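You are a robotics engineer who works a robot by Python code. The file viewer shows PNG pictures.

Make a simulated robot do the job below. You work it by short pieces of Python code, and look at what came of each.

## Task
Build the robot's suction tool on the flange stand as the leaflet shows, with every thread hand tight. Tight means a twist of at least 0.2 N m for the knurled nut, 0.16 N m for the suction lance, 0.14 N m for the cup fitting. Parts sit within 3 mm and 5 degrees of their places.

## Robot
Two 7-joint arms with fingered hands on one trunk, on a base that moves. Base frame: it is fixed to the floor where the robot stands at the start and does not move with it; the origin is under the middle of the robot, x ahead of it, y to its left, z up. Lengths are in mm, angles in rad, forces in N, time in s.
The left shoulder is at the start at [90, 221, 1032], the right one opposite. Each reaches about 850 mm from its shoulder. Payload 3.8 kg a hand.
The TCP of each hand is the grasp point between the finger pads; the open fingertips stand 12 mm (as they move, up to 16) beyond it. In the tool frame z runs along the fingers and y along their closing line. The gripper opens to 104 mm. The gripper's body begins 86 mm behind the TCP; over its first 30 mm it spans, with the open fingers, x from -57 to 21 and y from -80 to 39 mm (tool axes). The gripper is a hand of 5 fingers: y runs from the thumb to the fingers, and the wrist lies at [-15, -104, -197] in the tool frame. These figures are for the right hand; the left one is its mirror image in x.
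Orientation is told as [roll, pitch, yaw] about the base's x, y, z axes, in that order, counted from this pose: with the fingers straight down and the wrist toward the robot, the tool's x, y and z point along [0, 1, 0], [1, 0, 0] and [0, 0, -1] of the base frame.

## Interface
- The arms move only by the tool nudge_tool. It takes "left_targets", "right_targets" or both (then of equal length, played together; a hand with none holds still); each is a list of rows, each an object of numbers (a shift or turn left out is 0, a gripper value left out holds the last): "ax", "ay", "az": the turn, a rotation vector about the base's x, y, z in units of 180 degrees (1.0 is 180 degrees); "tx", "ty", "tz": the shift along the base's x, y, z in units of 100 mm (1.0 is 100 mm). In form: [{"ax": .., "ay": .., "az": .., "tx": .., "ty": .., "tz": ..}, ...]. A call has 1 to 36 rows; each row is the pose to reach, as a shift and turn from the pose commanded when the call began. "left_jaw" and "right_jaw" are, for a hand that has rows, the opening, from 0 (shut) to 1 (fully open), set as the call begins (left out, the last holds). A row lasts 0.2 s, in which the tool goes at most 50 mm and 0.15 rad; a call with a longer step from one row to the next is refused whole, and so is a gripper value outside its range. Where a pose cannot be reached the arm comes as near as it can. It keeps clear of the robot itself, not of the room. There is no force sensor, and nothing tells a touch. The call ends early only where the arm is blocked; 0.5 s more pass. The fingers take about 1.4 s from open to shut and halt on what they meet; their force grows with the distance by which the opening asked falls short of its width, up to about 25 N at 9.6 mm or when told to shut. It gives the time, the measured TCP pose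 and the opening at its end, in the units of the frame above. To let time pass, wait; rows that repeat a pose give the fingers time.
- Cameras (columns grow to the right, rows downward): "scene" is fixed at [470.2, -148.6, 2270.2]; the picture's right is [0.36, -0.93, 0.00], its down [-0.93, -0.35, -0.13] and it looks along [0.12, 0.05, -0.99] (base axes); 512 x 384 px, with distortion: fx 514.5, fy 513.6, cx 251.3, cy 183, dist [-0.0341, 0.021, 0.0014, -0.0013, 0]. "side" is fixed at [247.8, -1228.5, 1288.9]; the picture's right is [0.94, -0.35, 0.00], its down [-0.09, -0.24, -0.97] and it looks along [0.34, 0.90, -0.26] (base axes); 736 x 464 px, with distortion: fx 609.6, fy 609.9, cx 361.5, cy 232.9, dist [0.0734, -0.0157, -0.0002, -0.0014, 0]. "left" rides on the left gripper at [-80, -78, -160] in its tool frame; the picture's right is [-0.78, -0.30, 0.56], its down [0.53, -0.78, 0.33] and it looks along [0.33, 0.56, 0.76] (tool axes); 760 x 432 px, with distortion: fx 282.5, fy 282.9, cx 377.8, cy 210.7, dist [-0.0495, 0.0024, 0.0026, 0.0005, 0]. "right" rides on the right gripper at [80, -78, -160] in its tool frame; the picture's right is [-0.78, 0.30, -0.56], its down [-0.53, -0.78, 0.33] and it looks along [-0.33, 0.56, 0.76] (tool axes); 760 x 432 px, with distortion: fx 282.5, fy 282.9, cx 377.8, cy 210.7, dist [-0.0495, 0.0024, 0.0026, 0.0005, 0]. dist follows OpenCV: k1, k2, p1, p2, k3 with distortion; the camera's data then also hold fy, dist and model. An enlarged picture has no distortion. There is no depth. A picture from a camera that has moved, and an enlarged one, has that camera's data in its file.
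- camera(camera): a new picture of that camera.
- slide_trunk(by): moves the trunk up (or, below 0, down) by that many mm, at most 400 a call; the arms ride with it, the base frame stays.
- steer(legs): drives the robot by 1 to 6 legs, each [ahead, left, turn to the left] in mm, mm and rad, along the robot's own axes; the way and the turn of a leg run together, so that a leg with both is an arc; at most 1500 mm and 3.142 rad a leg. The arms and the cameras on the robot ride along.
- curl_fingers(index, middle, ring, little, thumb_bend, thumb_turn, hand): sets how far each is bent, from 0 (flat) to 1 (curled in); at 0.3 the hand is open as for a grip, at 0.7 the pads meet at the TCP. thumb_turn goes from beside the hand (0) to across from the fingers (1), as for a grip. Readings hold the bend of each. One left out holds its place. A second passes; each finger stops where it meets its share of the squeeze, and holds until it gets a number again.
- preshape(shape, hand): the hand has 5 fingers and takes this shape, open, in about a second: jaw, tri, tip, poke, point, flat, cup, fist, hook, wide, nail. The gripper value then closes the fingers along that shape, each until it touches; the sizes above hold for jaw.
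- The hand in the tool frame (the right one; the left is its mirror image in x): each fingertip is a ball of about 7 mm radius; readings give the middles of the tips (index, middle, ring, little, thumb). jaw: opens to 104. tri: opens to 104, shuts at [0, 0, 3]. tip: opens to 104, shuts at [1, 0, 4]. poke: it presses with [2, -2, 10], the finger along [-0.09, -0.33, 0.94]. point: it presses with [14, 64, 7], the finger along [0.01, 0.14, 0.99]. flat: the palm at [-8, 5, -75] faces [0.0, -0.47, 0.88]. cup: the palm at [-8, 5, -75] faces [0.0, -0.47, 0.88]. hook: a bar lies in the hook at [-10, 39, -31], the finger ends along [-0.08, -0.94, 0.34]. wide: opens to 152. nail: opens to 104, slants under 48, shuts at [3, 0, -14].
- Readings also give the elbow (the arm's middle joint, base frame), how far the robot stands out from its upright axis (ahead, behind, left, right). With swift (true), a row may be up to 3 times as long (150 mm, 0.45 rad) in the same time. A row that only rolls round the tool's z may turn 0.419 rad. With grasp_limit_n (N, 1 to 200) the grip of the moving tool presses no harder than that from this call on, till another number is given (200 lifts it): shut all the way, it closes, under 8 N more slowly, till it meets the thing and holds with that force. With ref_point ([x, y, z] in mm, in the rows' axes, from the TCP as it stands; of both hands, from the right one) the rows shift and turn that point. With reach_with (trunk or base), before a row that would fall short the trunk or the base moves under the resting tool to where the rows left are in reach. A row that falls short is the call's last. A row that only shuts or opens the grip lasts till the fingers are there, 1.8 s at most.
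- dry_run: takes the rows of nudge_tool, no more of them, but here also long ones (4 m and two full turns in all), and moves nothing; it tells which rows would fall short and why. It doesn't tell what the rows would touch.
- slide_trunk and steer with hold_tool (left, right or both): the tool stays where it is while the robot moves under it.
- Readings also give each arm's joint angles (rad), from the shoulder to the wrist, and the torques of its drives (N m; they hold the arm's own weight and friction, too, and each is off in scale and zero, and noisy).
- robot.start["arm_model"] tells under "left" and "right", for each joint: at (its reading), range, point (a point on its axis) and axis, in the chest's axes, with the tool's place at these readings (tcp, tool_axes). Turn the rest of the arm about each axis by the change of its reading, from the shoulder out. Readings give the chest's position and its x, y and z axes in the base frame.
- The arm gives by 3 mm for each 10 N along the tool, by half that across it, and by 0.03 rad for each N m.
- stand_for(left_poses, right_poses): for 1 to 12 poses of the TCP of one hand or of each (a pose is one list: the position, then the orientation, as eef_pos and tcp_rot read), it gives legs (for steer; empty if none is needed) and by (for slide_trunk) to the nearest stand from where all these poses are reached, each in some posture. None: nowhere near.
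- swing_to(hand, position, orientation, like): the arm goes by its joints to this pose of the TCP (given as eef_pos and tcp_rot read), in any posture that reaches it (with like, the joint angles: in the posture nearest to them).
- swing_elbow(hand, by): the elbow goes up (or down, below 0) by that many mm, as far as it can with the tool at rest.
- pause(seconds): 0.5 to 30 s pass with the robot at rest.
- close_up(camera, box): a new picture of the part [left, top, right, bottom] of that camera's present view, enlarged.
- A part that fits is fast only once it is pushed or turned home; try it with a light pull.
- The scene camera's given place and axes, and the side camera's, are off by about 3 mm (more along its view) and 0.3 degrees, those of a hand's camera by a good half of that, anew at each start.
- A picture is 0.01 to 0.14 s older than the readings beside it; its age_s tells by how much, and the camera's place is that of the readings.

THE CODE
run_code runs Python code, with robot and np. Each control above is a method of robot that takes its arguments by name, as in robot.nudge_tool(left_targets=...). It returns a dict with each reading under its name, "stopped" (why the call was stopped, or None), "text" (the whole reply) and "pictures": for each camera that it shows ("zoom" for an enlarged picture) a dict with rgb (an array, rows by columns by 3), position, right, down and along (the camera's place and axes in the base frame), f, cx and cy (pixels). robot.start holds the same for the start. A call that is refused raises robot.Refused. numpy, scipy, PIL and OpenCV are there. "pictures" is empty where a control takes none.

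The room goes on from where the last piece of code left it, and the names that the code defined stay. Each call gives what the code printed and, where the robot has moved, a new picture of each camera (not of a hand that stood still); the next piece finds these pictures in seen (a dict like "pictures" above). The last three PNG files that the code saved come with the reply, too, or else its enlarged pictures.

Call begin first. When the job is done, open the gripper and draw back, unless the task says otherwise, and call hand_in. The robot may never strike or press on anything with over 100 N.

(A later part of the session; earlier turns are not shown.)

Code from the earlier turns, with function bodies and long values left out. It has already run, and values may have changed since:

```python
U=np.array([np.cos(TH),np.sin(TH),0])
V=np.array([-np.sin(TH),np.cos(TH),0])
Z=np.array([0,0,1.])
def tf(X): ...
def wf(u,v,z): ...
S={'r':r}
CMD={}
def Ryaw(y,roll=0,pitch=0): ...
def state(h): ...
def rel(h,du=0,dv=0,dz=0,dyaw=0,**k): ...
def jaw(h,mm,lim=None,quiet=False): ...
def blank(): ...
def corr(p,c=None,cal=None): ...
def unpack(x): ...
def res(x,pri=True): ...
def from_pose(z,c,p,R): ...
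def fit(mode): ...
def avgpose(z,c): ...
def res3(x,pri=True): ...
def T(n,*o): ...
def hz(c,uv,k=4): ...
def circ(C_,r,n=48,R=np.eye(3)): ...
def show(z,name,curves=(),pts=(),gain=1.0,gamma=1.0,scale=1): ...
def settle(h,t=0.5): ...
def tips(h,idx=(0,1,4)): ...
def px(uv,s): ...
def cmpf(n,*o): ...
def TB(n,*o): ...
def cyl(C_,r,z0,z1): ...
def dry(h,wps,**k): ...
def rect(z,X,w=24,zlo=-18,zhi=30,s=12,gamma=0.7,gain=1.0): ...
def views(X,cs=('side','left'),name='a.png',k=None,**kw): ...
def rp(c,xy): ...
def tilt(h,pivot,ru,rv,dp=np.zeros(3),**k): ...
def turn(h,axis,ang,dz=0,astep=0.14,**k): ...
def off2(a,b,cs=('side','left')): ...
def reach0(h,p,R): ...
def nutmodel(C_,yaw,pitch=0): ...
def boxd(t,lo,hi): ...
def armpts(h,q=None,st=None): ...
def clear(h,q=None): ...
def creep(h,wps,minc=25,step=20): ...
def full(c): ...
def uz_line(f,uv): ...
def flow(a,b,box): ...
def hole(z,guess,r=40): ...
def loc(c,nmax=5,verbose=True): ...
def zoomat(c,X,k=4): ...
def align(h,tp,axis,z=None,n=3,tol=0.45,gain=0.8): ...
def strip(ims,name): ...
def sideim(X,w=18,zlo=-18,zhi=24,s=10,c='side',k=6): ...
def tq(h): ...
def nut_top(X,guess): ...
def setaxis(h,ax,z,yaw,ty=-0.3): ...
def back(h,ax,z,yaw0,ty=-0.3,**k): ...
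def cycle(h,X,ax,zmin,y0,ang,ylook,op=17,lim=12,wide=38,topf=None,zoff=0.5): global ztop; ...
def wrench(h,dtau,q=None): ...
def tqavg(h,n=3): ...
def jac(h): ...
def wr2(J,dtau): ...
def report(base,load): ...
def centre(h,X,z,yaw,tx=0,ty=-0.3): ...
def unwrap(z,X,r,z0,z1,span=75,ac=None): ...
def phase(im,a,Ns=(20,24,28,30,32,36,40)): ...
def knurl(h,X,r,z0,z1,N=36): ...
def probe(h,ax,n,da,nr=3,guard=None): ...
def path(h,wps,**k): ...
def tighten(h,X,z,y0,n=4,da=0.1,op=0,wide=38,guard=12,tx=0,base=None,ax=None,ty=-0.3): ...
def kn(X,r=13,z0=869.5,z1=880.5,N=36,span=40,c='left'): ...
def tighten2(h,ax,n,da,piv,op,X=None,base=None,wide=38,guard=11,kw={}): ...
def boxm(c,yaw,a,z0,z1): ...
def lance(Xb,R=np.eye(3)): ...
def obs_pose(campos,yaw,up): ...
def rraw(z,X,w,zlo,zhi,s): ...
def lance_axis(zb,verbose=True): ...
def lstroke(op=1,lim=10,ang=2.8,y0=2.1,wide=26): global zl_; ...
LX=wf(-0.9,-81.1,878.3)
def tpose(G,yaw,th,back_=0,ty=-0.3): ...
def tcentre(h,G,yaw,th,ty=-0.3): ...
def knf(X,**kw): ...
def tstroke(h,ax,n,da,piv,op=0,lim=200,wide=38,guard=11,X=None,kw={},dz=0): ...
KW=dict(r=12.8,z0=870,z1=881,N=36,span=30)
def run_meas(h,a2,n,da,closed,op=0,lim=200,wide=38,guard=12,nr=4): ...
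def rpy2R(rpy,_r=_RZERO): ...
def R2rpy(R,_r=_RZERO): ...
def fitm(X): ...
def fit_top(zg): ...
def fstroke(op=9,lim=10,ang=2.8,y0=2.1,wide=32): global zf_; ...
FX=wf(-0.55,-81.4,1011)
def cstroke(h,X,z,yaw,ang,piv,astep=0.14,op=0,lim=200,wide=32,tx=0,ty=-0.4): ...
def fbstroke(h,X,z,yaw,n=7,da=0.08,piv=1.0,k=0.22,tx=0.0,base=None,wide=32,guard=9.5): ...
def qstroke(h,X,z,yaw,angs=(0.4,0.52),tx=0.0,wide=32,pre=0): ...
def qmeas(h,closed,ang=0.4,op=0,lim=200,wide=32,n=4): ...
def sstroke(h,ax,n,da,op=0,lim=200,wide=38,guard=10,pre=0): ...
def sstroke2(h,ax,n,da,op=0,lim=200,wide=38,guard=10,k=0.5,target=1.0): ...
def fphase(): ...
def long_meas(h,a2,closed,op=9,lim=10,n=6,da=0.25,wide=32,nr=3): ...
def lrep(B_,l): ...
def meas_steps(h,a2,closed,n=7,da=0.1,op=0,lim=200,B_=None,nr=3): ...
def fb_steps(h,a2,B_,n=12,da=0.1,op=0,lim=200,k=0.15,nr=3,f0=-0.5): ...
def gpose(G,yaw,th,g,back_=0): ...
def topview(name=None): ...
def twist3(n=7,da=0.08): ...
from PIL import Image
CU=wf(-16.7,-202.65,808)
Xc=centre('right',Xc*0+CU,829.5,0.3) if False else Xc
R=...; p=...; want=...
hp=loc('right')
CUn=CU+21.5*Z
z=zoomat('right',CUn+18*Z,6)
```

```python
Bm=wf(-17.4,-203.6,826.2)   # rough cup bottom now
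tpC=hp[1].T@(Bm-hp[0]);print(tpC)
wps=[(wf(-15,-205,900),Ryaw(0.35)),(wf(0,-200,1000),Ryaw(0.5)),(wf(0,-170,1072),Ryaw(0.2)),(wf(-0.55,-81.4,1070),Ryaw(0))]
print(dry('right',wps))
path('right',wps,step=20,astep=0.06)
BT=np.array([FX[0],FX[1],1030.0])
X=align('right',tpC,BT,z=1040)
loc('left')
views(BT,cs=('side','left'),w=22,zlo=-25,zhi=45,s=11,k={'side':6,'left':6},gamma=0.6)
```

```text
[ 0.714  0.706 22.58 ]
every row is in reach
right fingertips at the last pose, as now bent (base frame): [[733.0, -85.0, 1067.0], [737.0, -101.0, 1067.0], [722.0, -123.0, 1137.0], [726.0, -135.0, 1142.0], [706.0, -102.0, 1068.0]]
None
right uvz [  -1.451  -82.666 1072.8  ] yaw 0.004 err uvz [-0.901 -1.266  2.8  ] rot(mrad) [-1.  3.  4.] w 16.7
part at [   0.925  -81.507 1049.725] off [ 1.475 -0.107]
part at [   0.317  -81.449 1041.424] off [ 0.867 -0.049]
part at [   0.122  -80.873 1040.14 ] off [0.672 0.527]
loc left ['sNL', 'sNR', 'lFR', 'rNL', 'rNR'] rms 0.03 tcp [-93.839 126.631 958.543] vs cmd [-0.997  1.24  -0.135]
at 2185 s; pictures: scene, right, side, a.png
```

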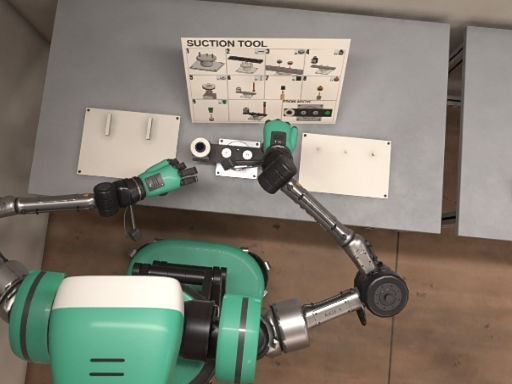

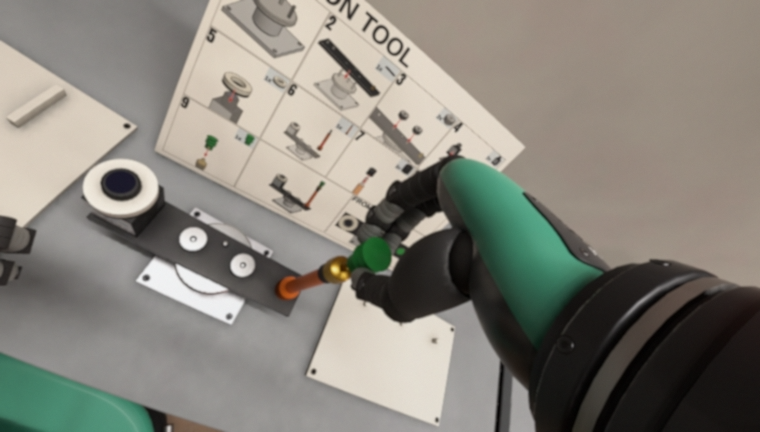

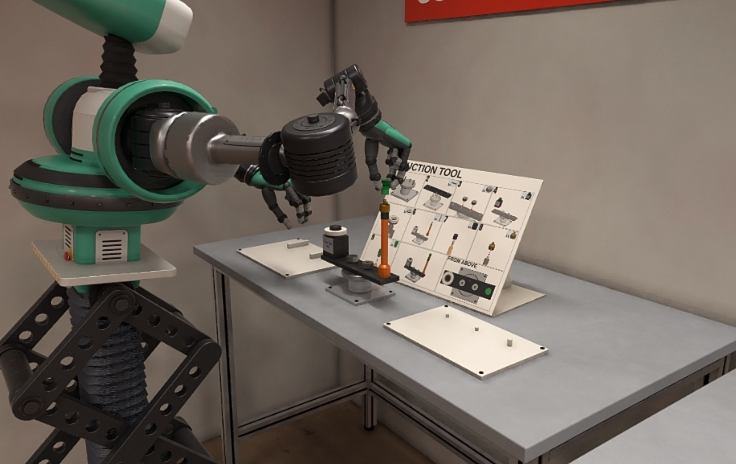

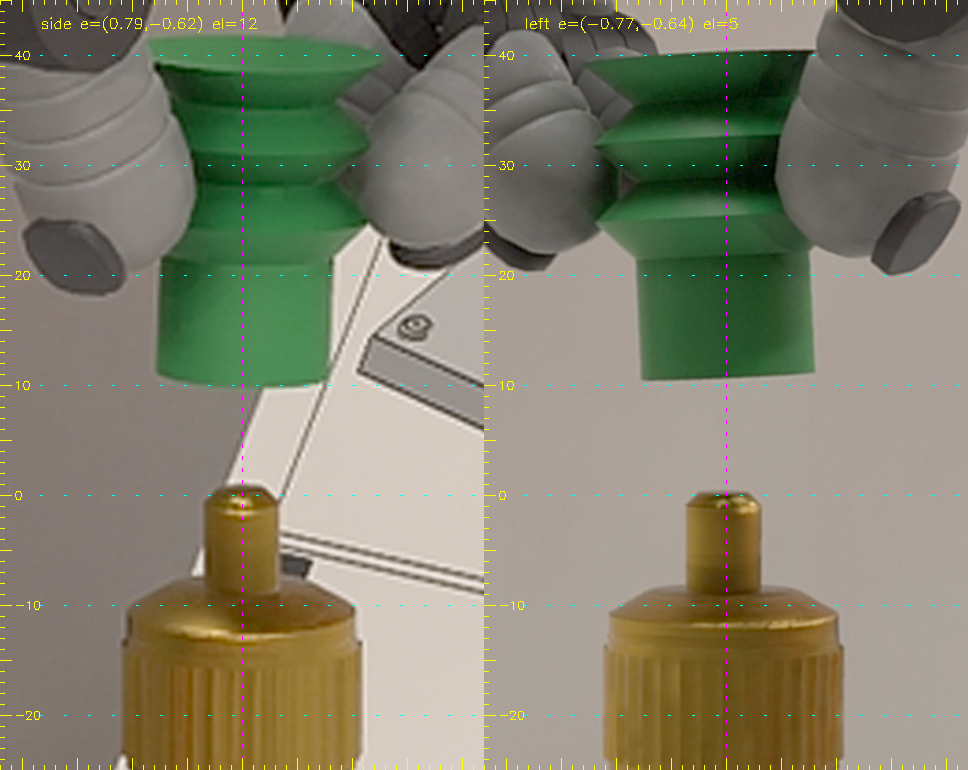

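```python
piv=BT+11*Z
tilt('right',piv,0.013,-0.046,dp=-7*Z)
hp=loc('right')
views(BT,cs=('side','left'),w=22,zlo=-25,zhi=45,s=11,k={'side':6,'left':6},gamma=0.6)
```

```text
right uvz [  -1.407  -82.886 1056.   ] yaw -0.002 err uvz [ 1.938 -1.35   2.027] rot(mrad) [-1.  5. -2.] w 16.7
loc right ['sNR', 'sNL', 'rNL', 'lFR'] rms 0.02 tcp [  -1.921  -81.867 1055.803] vs cmd [ 1.425 -0.331  1.83 ]
at 2185 s; pictures: scene, right, side, a.png
```

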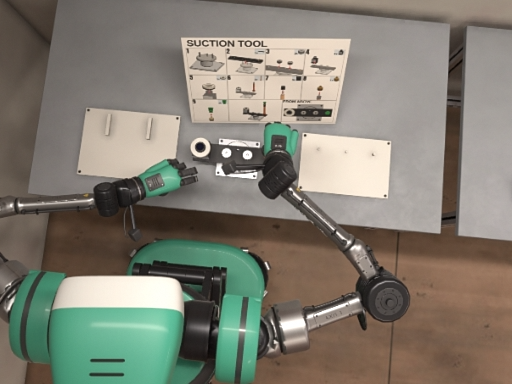

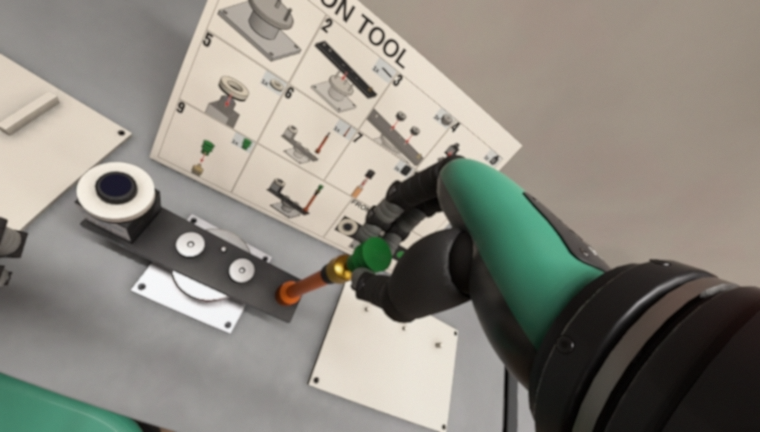

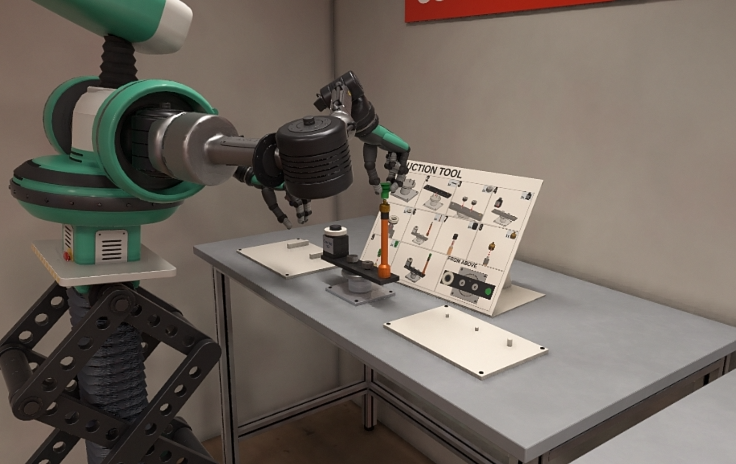

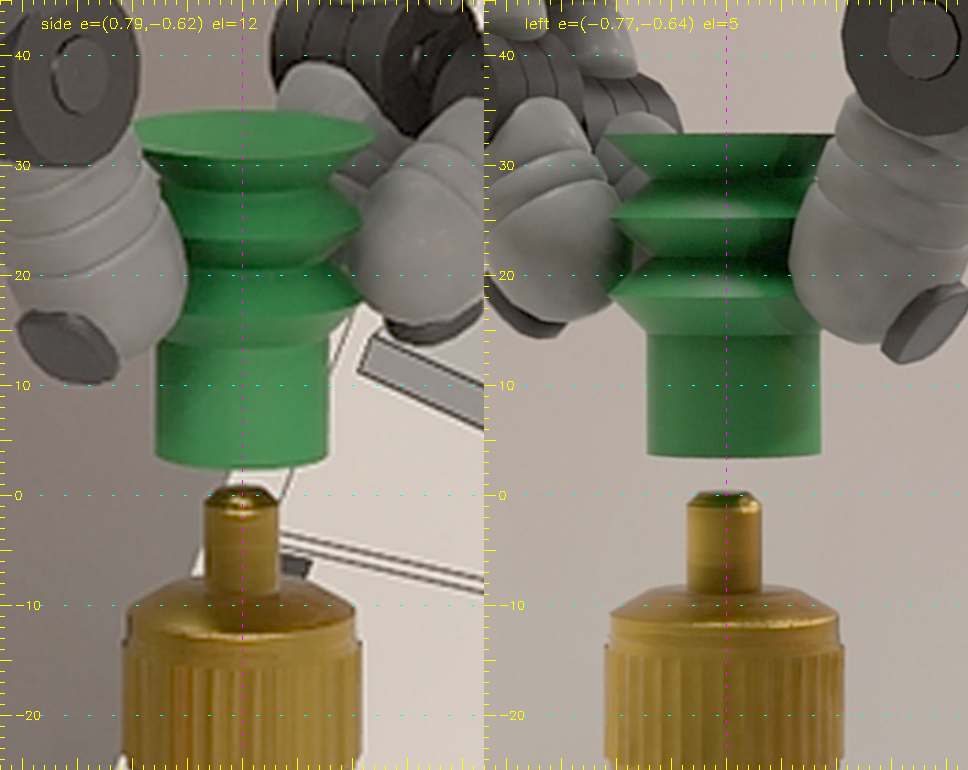

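```python
h='right'
rel(h,0.55,0.75,-2.5,hold=1)
t0=tqavg(h);J=jac(h)
hp=loc('right')
views(BT,cs=('side','left'),w=22,zlo=-25,zhi=45,s=11,k={'side':6,'left':6},gamma=0.6)
```

```text
right uvz [  -1.634  -82.201 1052.9  ] yaw -0.002 err uvz [ 1.161 -1.416  1.427] rot(mrad) [-1.  7. -2.] w 16.8
loc right ['sNR', 'sNL', 'rNL', 'lFR'] rms 0.02 tcp [  -1.533  -81.613 1053.168] vs cmd [ 1.263 -0.827  1.694]
at 2187 s; pictures: scene, side, a.png
```

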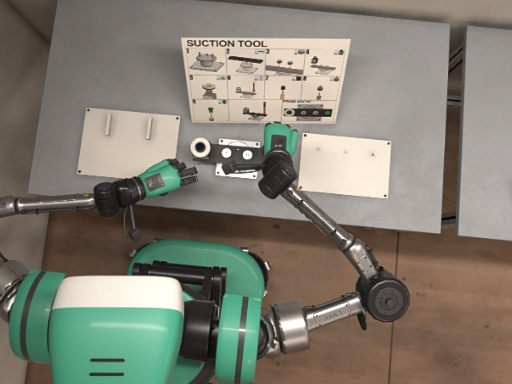

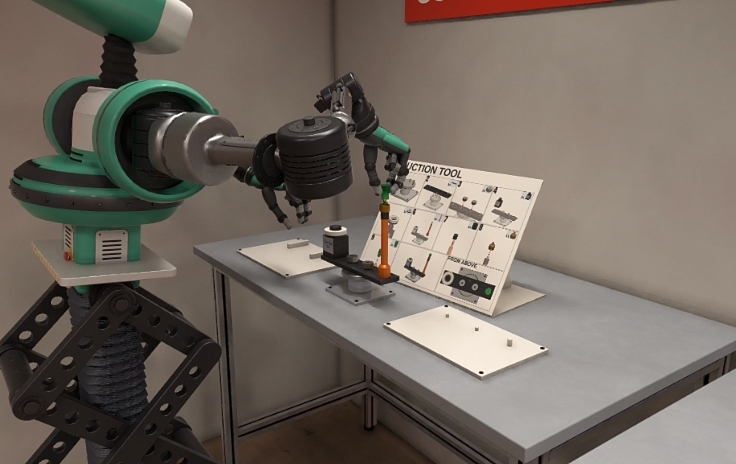

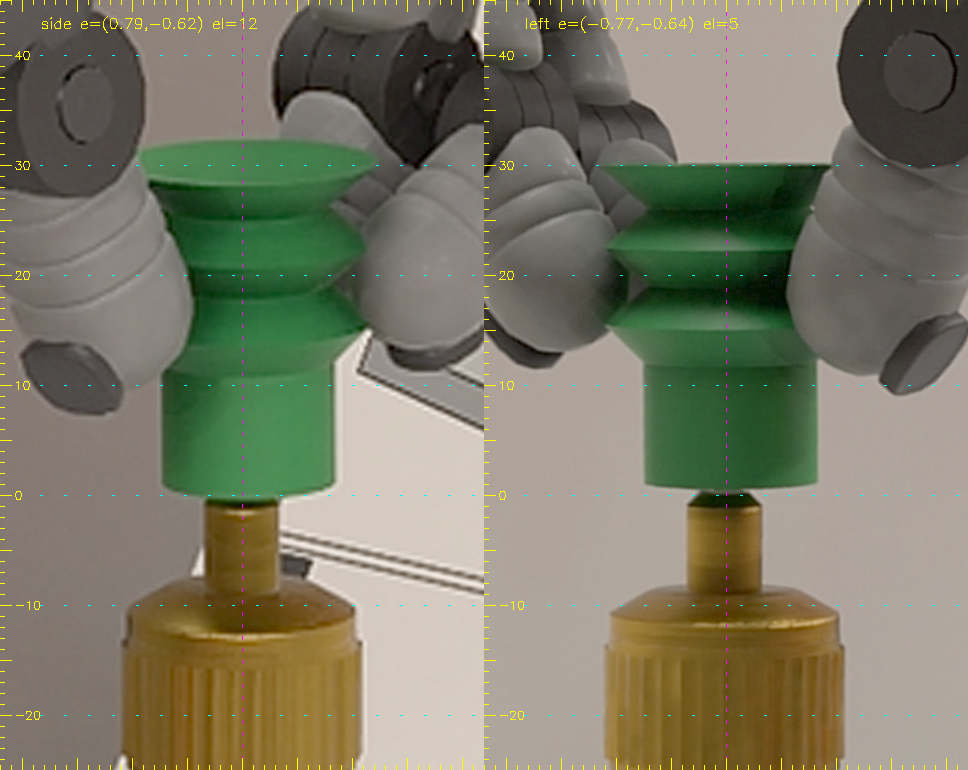

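```python
rel(h,0.0,0.9,-0.3,hold=1)
t0=tqavg(h);J=jac(h)
views(BT,cs=('side','left'),name='a.png',w=22,zlo=-25,zhi=45,s=8,k={'side':6,'left':6},gamma=0.6)
for i in range(3):
    rel(h,0,0,-1.8,hold=1,quiet=True);print(state(h),np.round(wr2(J,tqavg(h,2)-t0),2))
views(BT,cs=('side','left'),name='b.png',w=22,zlo=-25,zhi=45,s=11,k={'side':6,'left':6},gamma=0.6)
```

```text
right uvz [  -1.396  -81.333 1052.4  ] yaw -0.002 err uvz [ 1.4   -1.448  1.227] rot(mrad) [-1.  7. -2.] w 16.8
right uvz [  -2.438  -80.218 1051.1  ] yaw -0.002 err uvz [ 0.358 -0.332  1.727] rot(mrad) [-1.  7. -2.] w 16.8 [ 0.35  0.62 -0.88 -0.01 -0.    0.01]
right uvz [  -1.659  -81.158 1048.   ] yaw -0.002 err uvz [ 1.137 -1.272  0.427] rot(mrad) [-1.  7. -2.] w 16.8 [ 0.79  0.8  -0.97  0.01  0.    0.03]
right uvz [  -1.279  -79.395 1047.9  ] yaw -0.002 err uvz [1.517 0.49  2.127] rot(mrad) [-1.  7. -2.] w 16.7 [ 0.61  0.8  -0.78 -0.   -0.01  0.  ]
at 2191 s; pictures: scene, right, side, a.png, b.png
```

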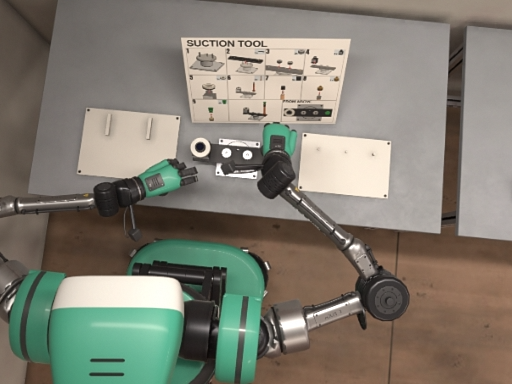

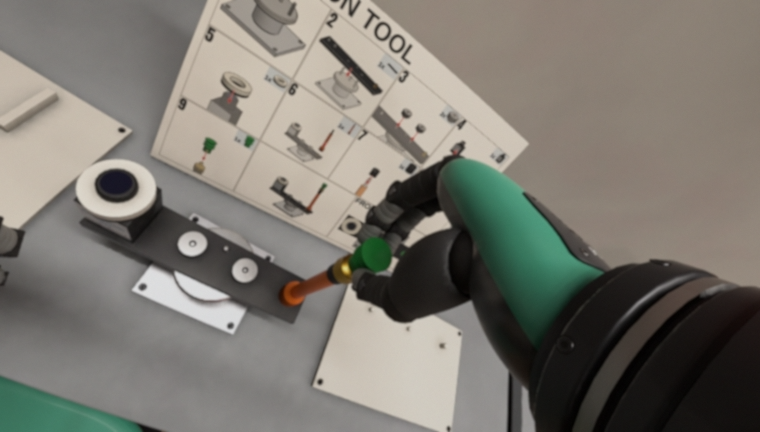

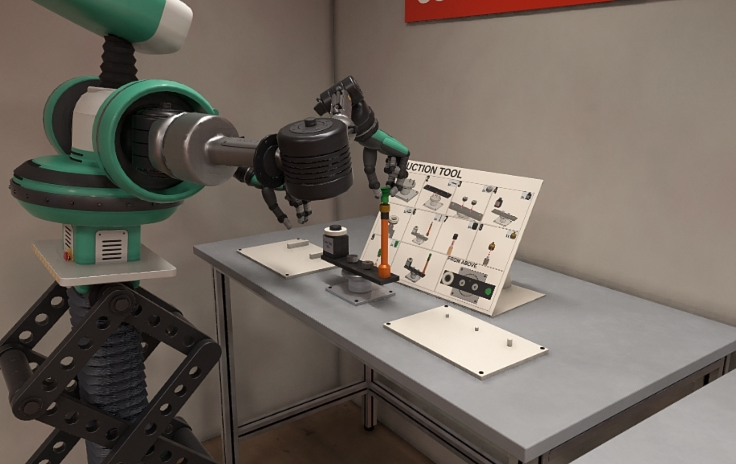

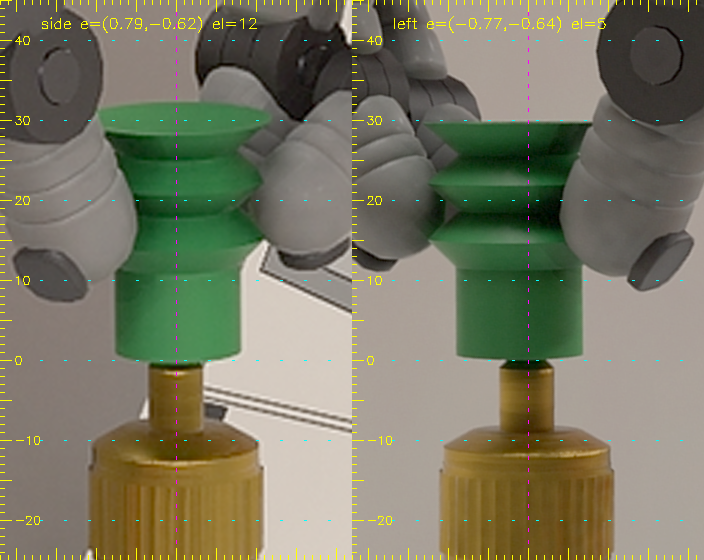

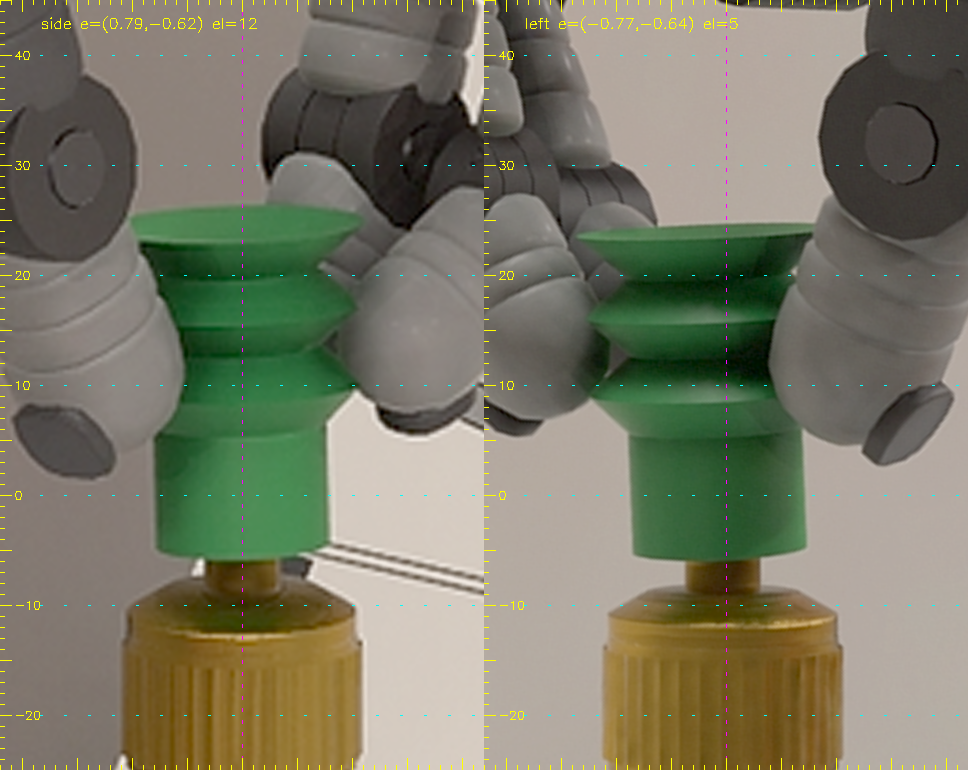

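```python
rel(h,0.0,-0.7,-1.5,hold=1,quiet=True);print(state(h),np.round(wr2(J,tqavg(h,2)-t0),2))
for i in range(3):
    rel(h,0,0,-1.5,hold=1,quiet=True);w=wr2(J,tqavg(h,2)-t0);print(state(h),np.round(w,2))
    if w[2]<-6: break
views(BT,cs=('side','left'),name='b.png',w=22,zlo=-25,zhi=45,s=11,k={'side':6,'left':6},gamma=0.6)
```

```text
right uvz [  -1.929  -80.254 1046.6  ] yaw -0.002 err uvz [0.866 0.332 2.327] rot(mrad) [-1.  7. -2.] w 16.7 [ 0.34  0.55 -0.57  0.   -0.01  0.01]
right uvz [  -2.568  -79.56  1043.5  ] yaw -0.002 err uvz [0.227 1.026 0.727] rot(mrad) [-1.  7. -2.] w 16.7 [ 0.15  0.35 -0.86 -0.   -0.01  0.01]
right uvz [  -2.359  -79.929 1043.3  ] yaw -0.004 err uvz [0.437 0.657 2.027] rot(mrad) [-1.  5. -4.] w 16.7 [-0.32  1.03 -2.71 -0.01 -0.    0.  ]
right uvz [  -2.402  -79.709 1043.   ] yaw -0.004 err uvz [0.394 0.877 3.227] rot(mrad) [-1.  5. -4.] w 16.7 [-0.16  2.11 -4.64 -0.01 -0.01  0.01]
at 2194 s; pictures: scene, right, side, b.png
```

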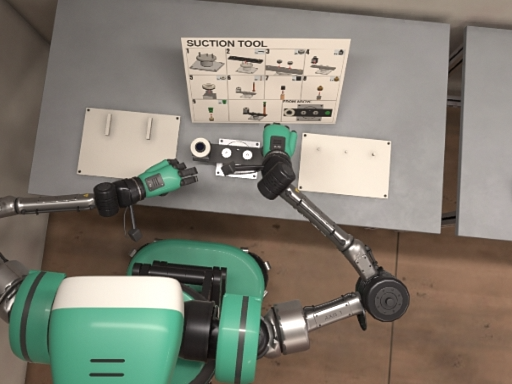

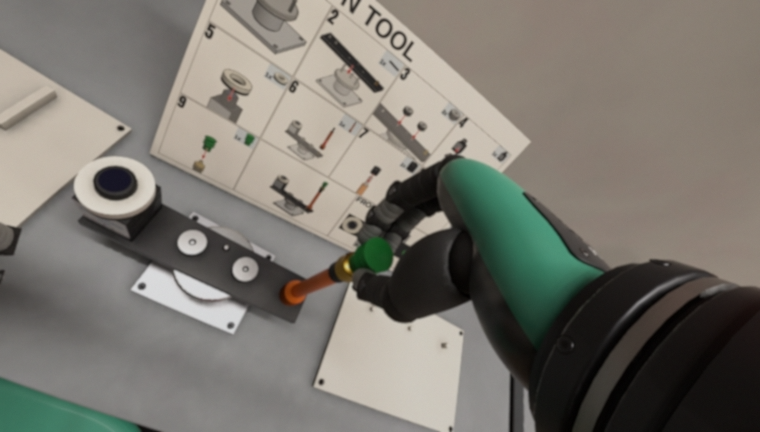

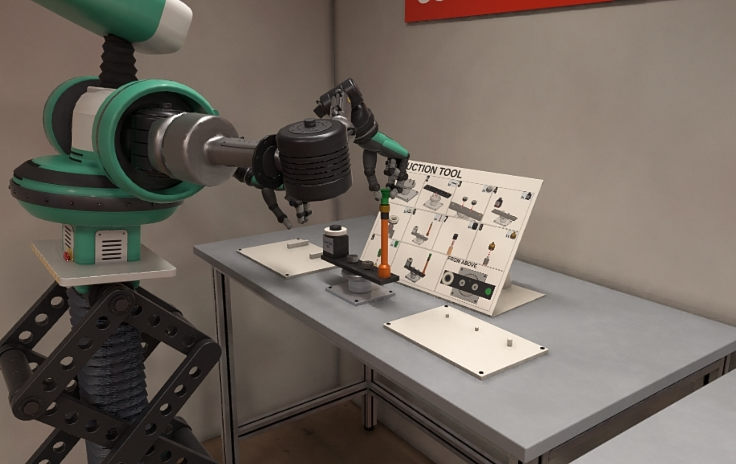

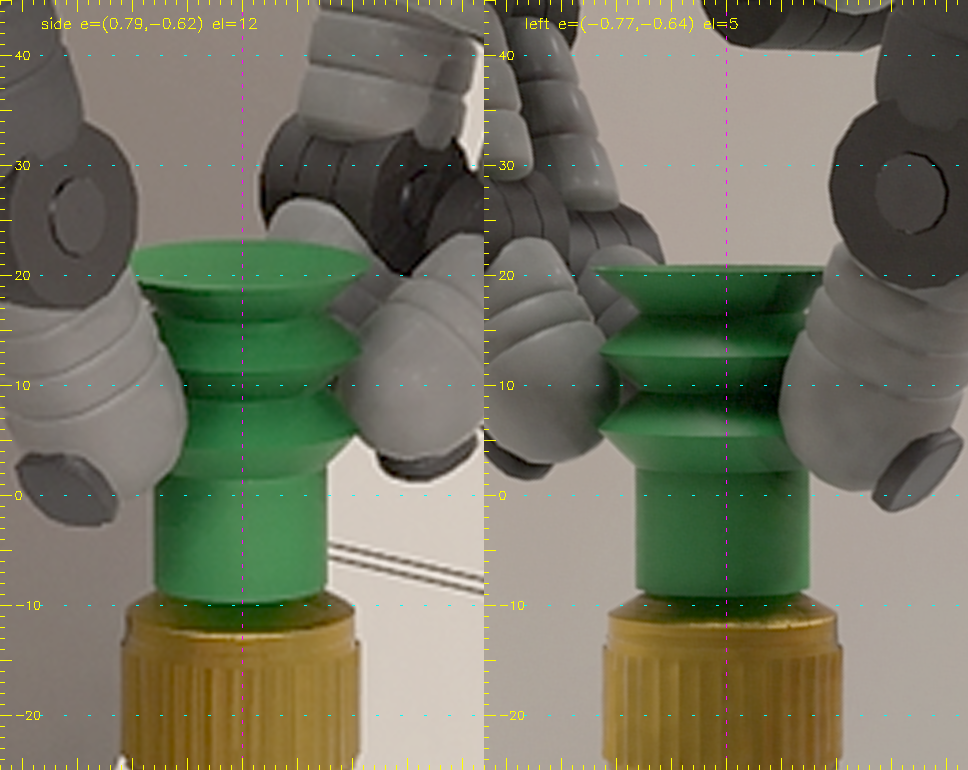

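```python
for i in range(2):
    rel(h,0,-0.2,-1.5,hold=1,quiet=True);w=wr2(J,tqavg(h,2)-t0);print(state(h),np.round(w,2))
    if w[2]<-8: break
views(BT,cs=('side','left'),name='a.png',w=22,zlo=-25,zhi=35,s=9,k={'side':6,'left':6},gamma=0.6)
zc=CMD[h][0][2];print(zc)
for i in range(7):
    rel(h,0,0,2.0 if i<3 else 1.2,hold=1,quiet=True);w=wr2(J,tqavg(h,2)-t0);print(state(h),np.round(w,2))
    if w[2]>2.5: break
views(BT,cs=('side','left'),name='b.png',w=22,zlo=-25,zhi=35,s=9,k={'side':6,'left':6},gamma=0.6)
```

```text
right uvz [  -1.799  -80.912 1043.3  ] yaw -0.004 err uvz [ 0.997 -0.126  5.027] rot(mrad) [-3.  5. -4.] w 16.4 [ 0.33  1.45 -6.76  0.   -0.01  0.06]
right uvz [  -1.683  -80.114 1042.9  ] yaw -0.001 err uvz [1.112 0.872 6.127] rot(mrad) [-2.  2. -1.] w 16.6 [ 0.79  1.31 -7.88  0.   -0.01  0.01]
1036.7734332030795
right uvz [  -1.859  -80.377 1043.4  ] yaw -0.001 err uvz [0.936 0.609 4.627] rot(mrad) [-3.  8. -1.] w 15.4 [ 0.19  1.2  -4.27 -0.01 -0.01  0.02]
right uvz [  -1.632  -81.061 1041.4  ] yaw -0.001 err uvz [ 1.163 -0.075  0.627] rot(mrad) [-3. 10. -1.] w 15.2 [ 0.25  0.79 -2.04 -0.02 -0.01  0.01]
right uvz [  -0.432  -81.598 1042.6  ] yaw -0.002 err uvz [ 2.364 -0.612 -0.173] rot(mrad) [-2.  8. -2.] w 14.5 [ 1.32  1.    2.49 -0.01 -0.01  0.02]
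right uvz [  -0.388  -81.817 1042.9  ] yaw -0.004 err uvz [ 2.407 -0.832 -1.073] rot(mrad) [-2.  8. -4.] w 14.6 [ 1.1   0.36  4.51 -0.   -0.01  0.01]
at 2199 s; pictures: scene, side, a.png, b.png
```

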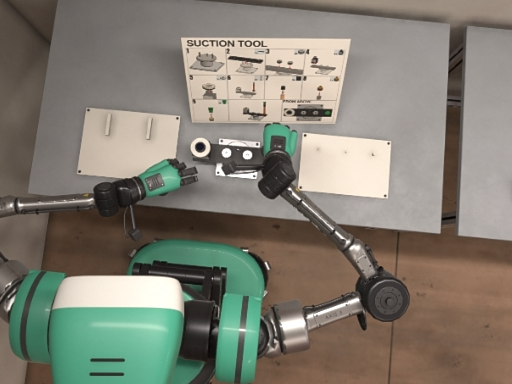

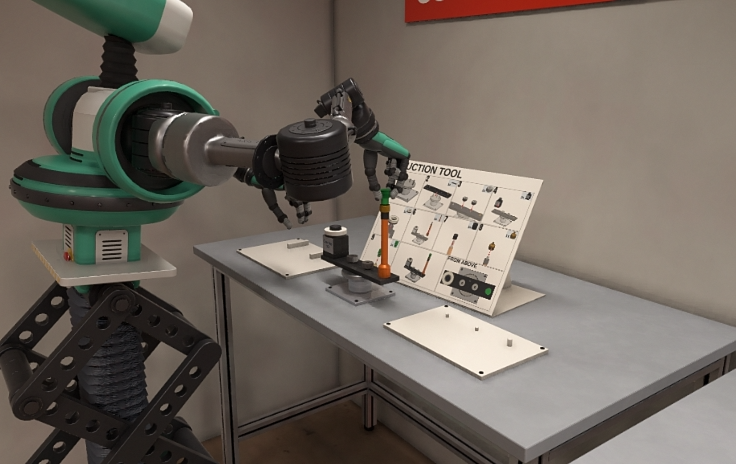

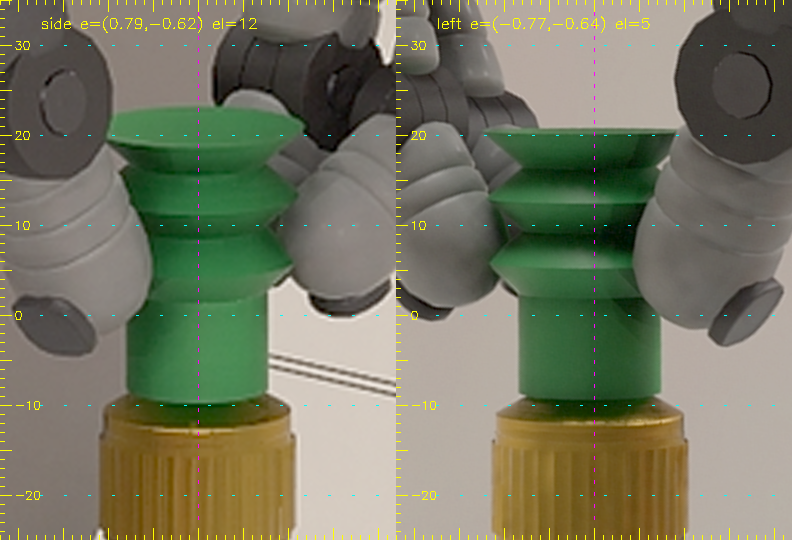

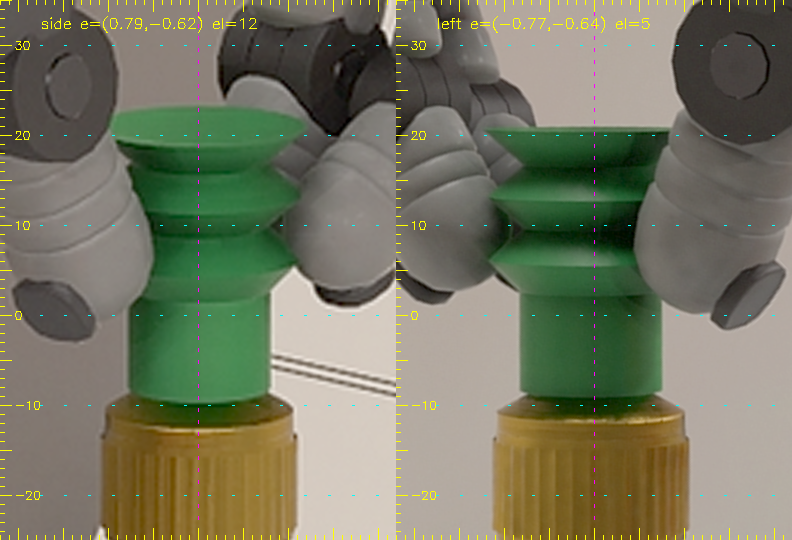

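```python
rel(h,0,0,-3,hold=1,quiet=True);print(state(h),np.round(wr2(J,tqavg(h,2)-t0),2))
rel(h,0,0,-3,hold=1,quiet=True);print(state(h),np.round(wr2(J,tqavg(h,2)-t0),2))
rel(h,0,0,1.5,hold=1,quiet=True);print(state(h),np.round(wr2(J,tqavg(h,2)-t0),2))
jaw(h,44)
robot.pause(seconds=0.5)
print(state(h),S['r']['right_fingertips'])
rel(h,0,0,55,step=12)
views(BT,cs=('side','left'),name='b.png',w=22,zlo=-45,zhi=30,s=10,k={'side':6,'left':6},gamma=0.6)
print(fphase()[0])
```

```text
right uvz [  -0.405  -81.502 1042.4  ] yaw -0.005 err uvz [ 2.39  -0.516  1.427] rot(mrad) [-2.  8. -5.] w 14.6 [ 0.9   1.15  0.02 -0.01 -0.01  0.01]
right uvz [  -2.746  -80.963 1041.5  ] yaw -0.005 err uvz [0.05  0.023 3.527] rot(mrad) [-2.  6. -5.] w 19.2 [ 0.45  1.98 -3.62  0.01 -0.01 -0.01]
right uvz [  -2.939  -80.91  1041.7  ] yaw -0.005 err uvz [-0.143  0.076  2.227] rot(mrad) [-2.  8. -5.] w 19.4 [-0.35  2.21 -1.76 -0.01 -0.01  0.03]
right uvz [  -2.886  -80.717 1041.5  ] yaw -0.004 err uvz [-0.09   0.269  2.027] rot(mrad) [-2.  8. -4.] w 43.0 [[9.1, 29.6, 3.9], [-9.3, 28.7, 4.1], [-24.2, -6.0, -56.6], [-37.3, -8.2, -62.5], [-0.1, -28.7, 2.1]]
right uvz [  -2.886  -80.717 1041.5  ] yaw -0.004 err uvz [-0.09   0.269  2.027] rot(mrad) [-2.  8. -4.] w 43.0 [[9.1, 29.6, 3.9], [-9.3, 28.7, 4.1], [-24.2, -6.0, -56.6], [-37.3, -8.2, -62.5], [-0.1, -28.7, 2.1]]
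right uvz [  -1.517  -80.263 1095.9  ] yaw -0.004 err uvz [1.279 0.723 1.427] rot(mrad) [-2.  8. -4.] w 43.0
(0.0, 3.4, 0.9)
at 2206 s; pictures: scene, right, side, b.png
```

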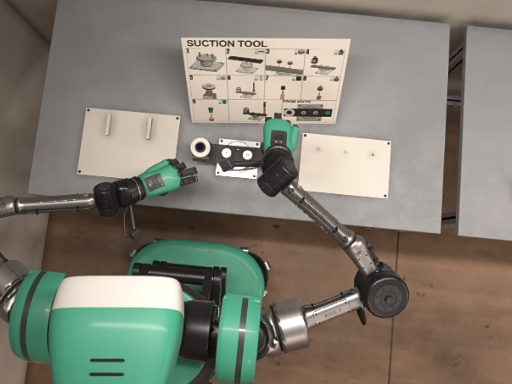

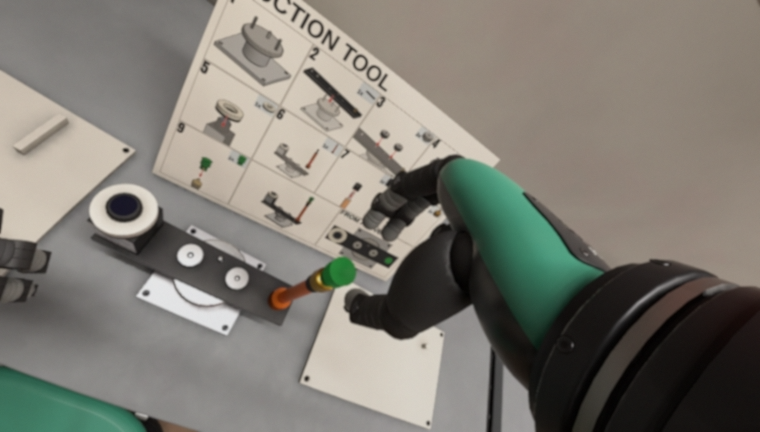

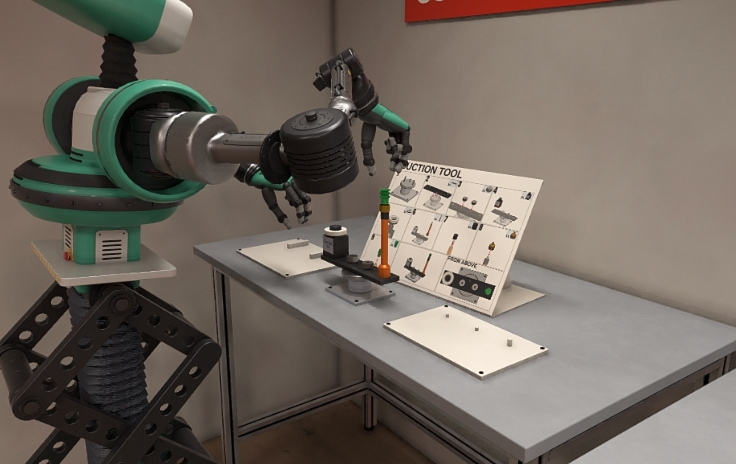

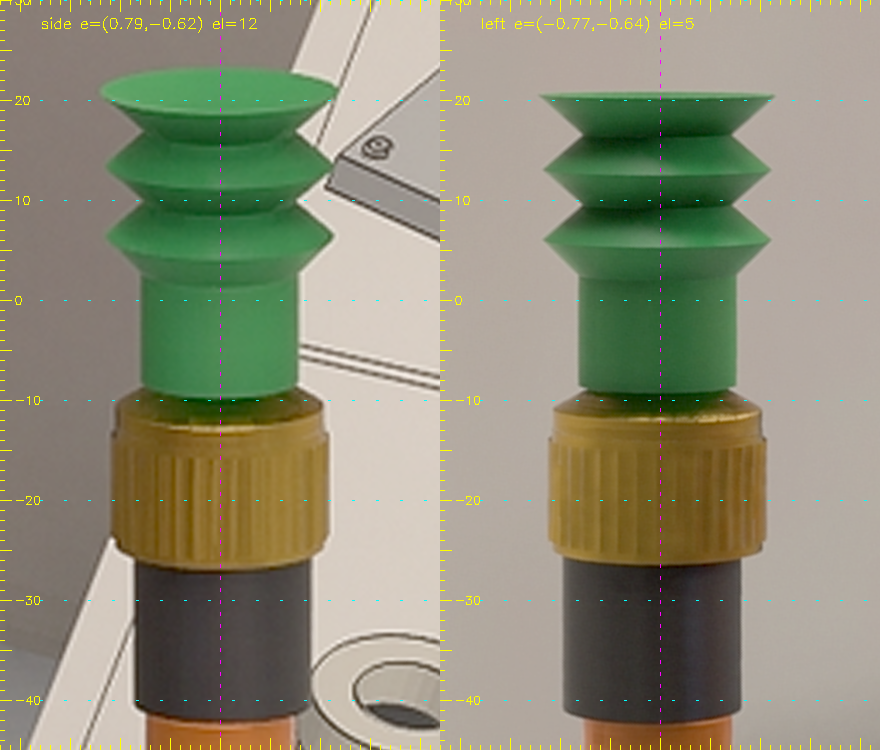

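```python
wps=[(wf(-20,-170,1100),Ryaw(0.3)),(wf(-90,-260,1060),Ryaw(0.5))]
print(dry('right',wps))
path('right',wps)
jaw('right',90,lim=200)
for i in range(3): print(fphase()[0])
print(knf(LX,**KW) if False else '')
z=robot.close_up(camera='side',box=[300,170,460,320])['pictures']['zoom'];show(z,'a.png',gamma=0.7,scale=1.5)
z=robot.close_up(camera='scene',box=[170,30,360,190])['pictures']['zoom'];show(z,'b.png',gamma=0.8,scale=2)
z=robot.camera(camera='left')['pictures']['left'];show(z,'c.png',gamma=0.8,scale=1.4)
```

```text
every row is in reach
right fingertips at the last pose, as now bent (base frame): [[696.0, -267.0, 1057.0], [708.0, -280.0, 1057.0], [694.0, -316.0, 1116.0], [701.0, -325.0, 1123.0], [660.0, -314.0, 1059.0]]
None
right uvz [ -87.622 -257.181 1059.8  ] yaw 0.501 err uvz [ 2.378  2.819 -0.2  ] rot(mrad) [-1.  2.  1.] w 43.0
right uvz [ -87.499 -257.111 1060.1  ] yaw 0.499 err uvz [2.501 2.889 0.1  ] rot(mrad) [-2.  6. -1.] w 93.1 [[9.1, 51.8, 3.9], [-7.3, 51.3, 4.1], [-25.1, -7.5, -55.3], [-36.1, -8.7, -62.2], [-0.5, -52.8, 2.9]]
(0.19, 4.6, 0.2)
(0.12, 4.8, 0.5)
(0.13, 4.7, 0.5)
at 2209 s; pictures: scene, right, side, a.png, b.png, c.png
```

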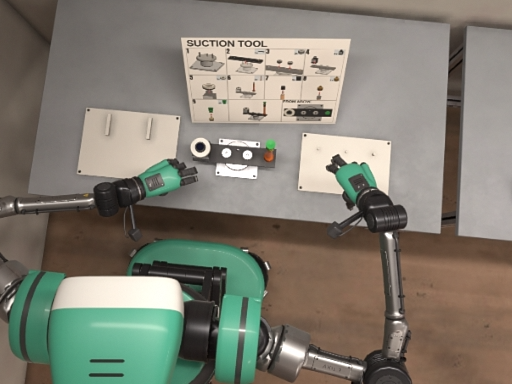

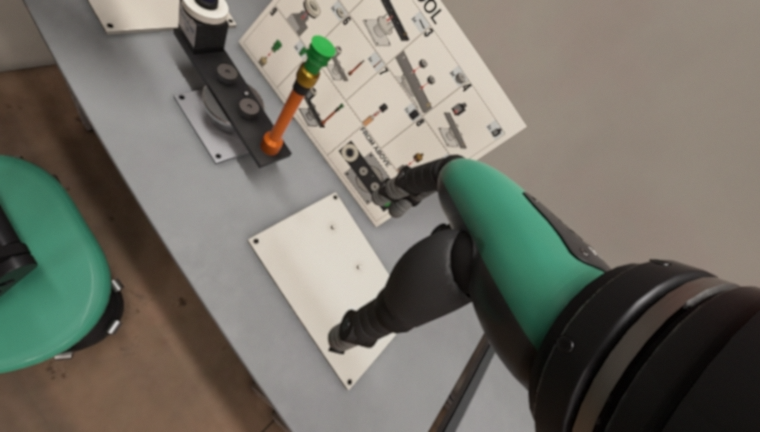

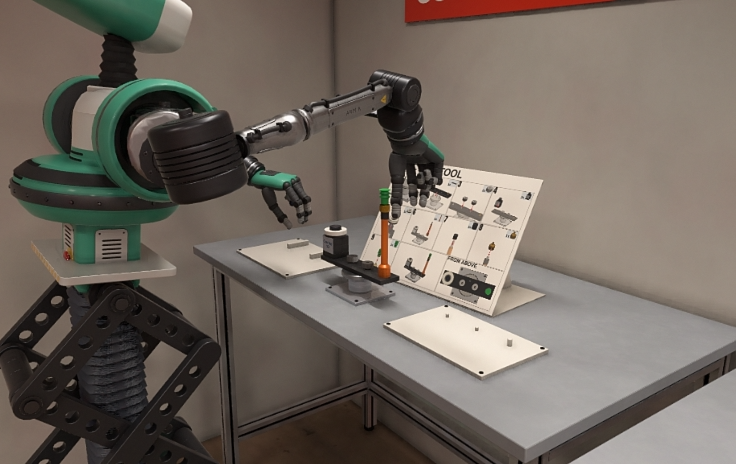

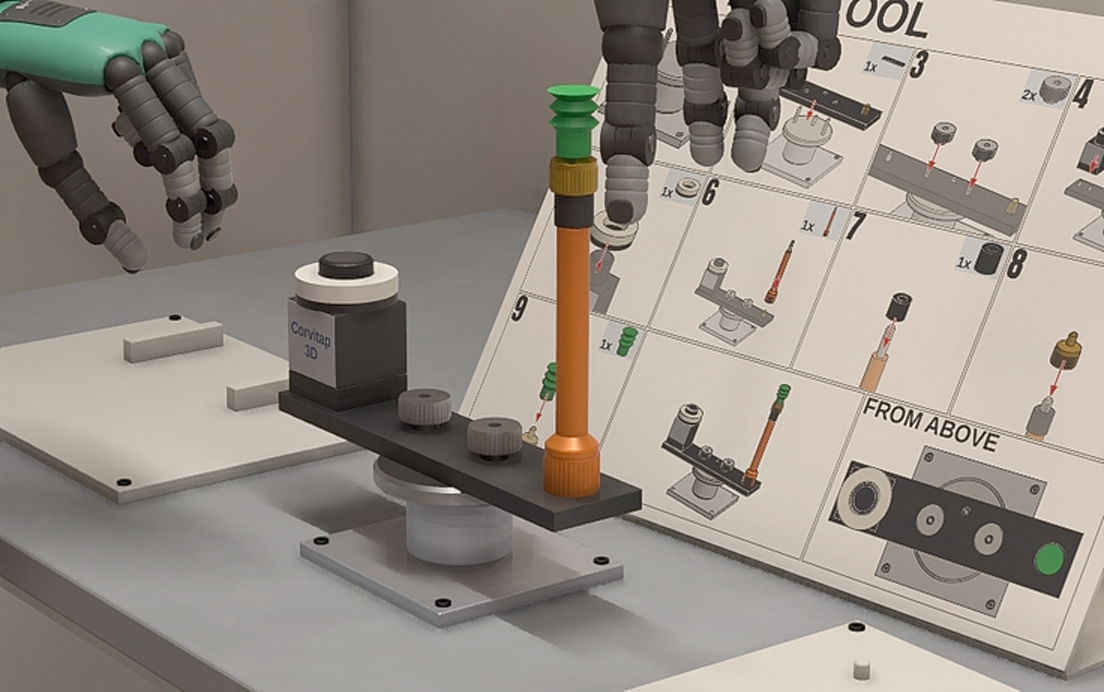

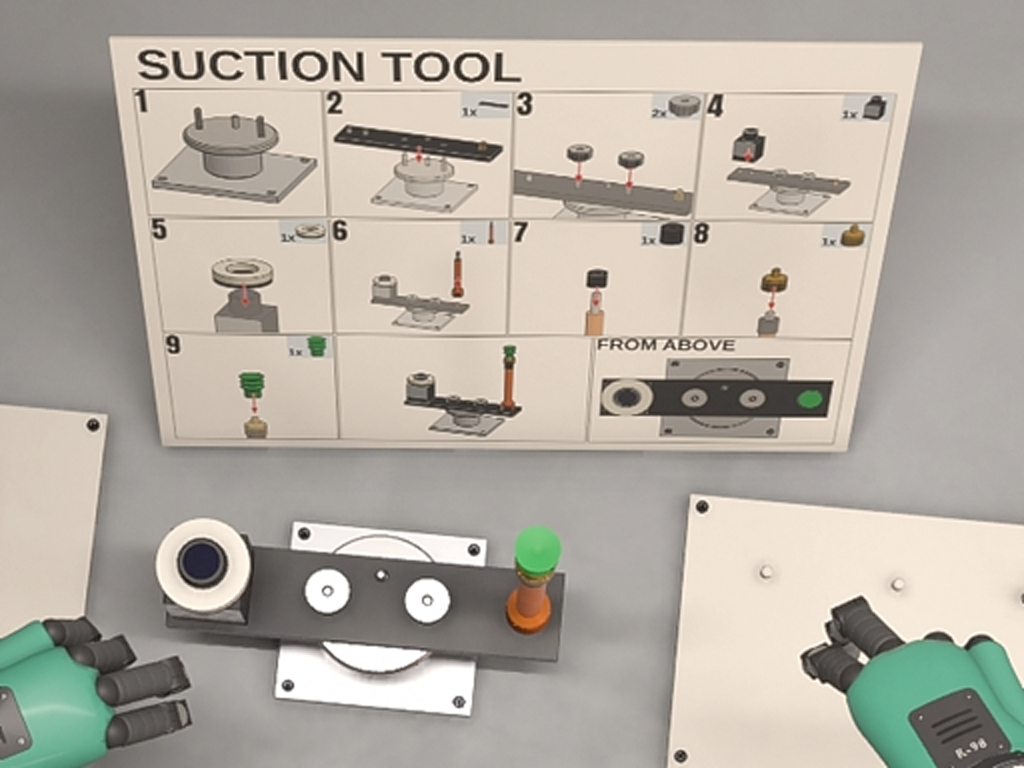

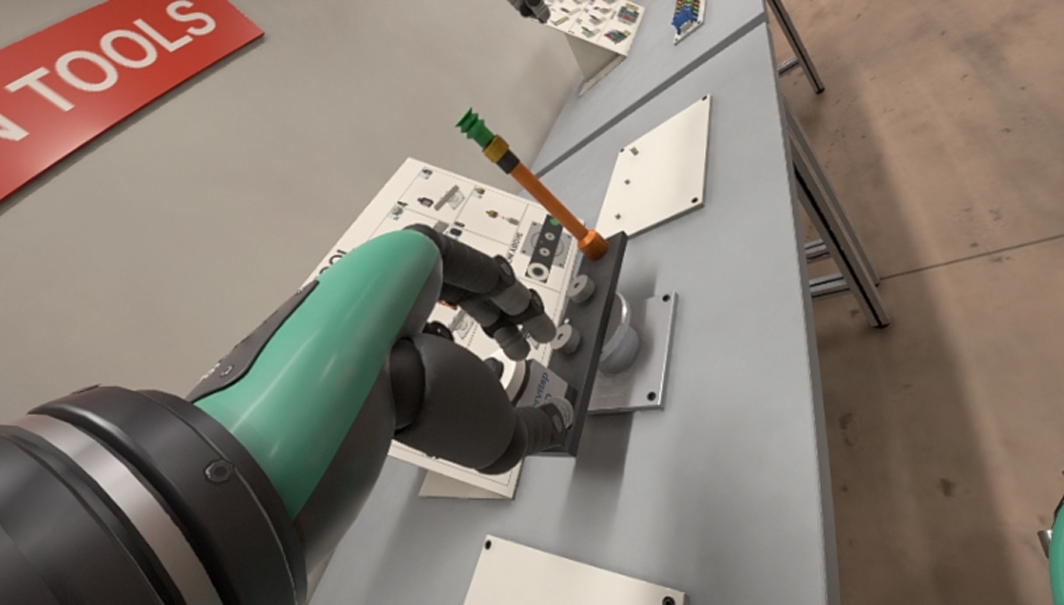

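```python
print(KW)
loc('left');z=zoomat('left',FX+5*Z,6)
im,xs,ys,e,tn=rraw(z,np.array([FX[0],FX[1],1011]),14,-6,18,12)
y=(im[...,0]-im[...,2])/(im[...,0]+15);pr=y[(ys>-3)&(ys<3)].mean(0)
th=(np.median(pr[abs(xs)<5])+np.median(pr[abs(xs)>12.5]))/2
wgt=np.clip((pr-th)/0.1+0.5,0,1);c=(wgt*xs).sum()/wgt.sum();print('centre',c,wgt.sum()/12)
ims=[]
for cc in (c,-0.32):
    im2,a=unwrap(z,FX+cc*e,10.8,1007,1015,span=32);print(cc,phase(im2,a,[36])[36]);ims.append(im2)
Image.fromarray(np.clip(np.vstack(ims)*2.0,0,255).astype(np.uint8)).resize((768,320)).save('a.png')
o=knf(LX,**KW);print(o[0] if isinstance(o,tuple) and len(o)==2 else o)
```

```text
{'r': 12.8, 'z0': 870, 'z1': 881, 'N': 36, 'span': 30}
loc left ['sNL', 'sNR', 'lFR', 'rNL', 'rNR'] rms 0.03 tcp [-93.926 126.603 958.511] vs cmd [-1.085  1.212 -0.167]
centre -0.30773602276893325 21.5712658998945
-0.30773602276893325 (np.float64(5.0), np.float64(2.7))
-0.32 (np.float64(5.0), np.float64(2.8))
(5.2, 4.8)
at 2209 s; pictures: a.png
```

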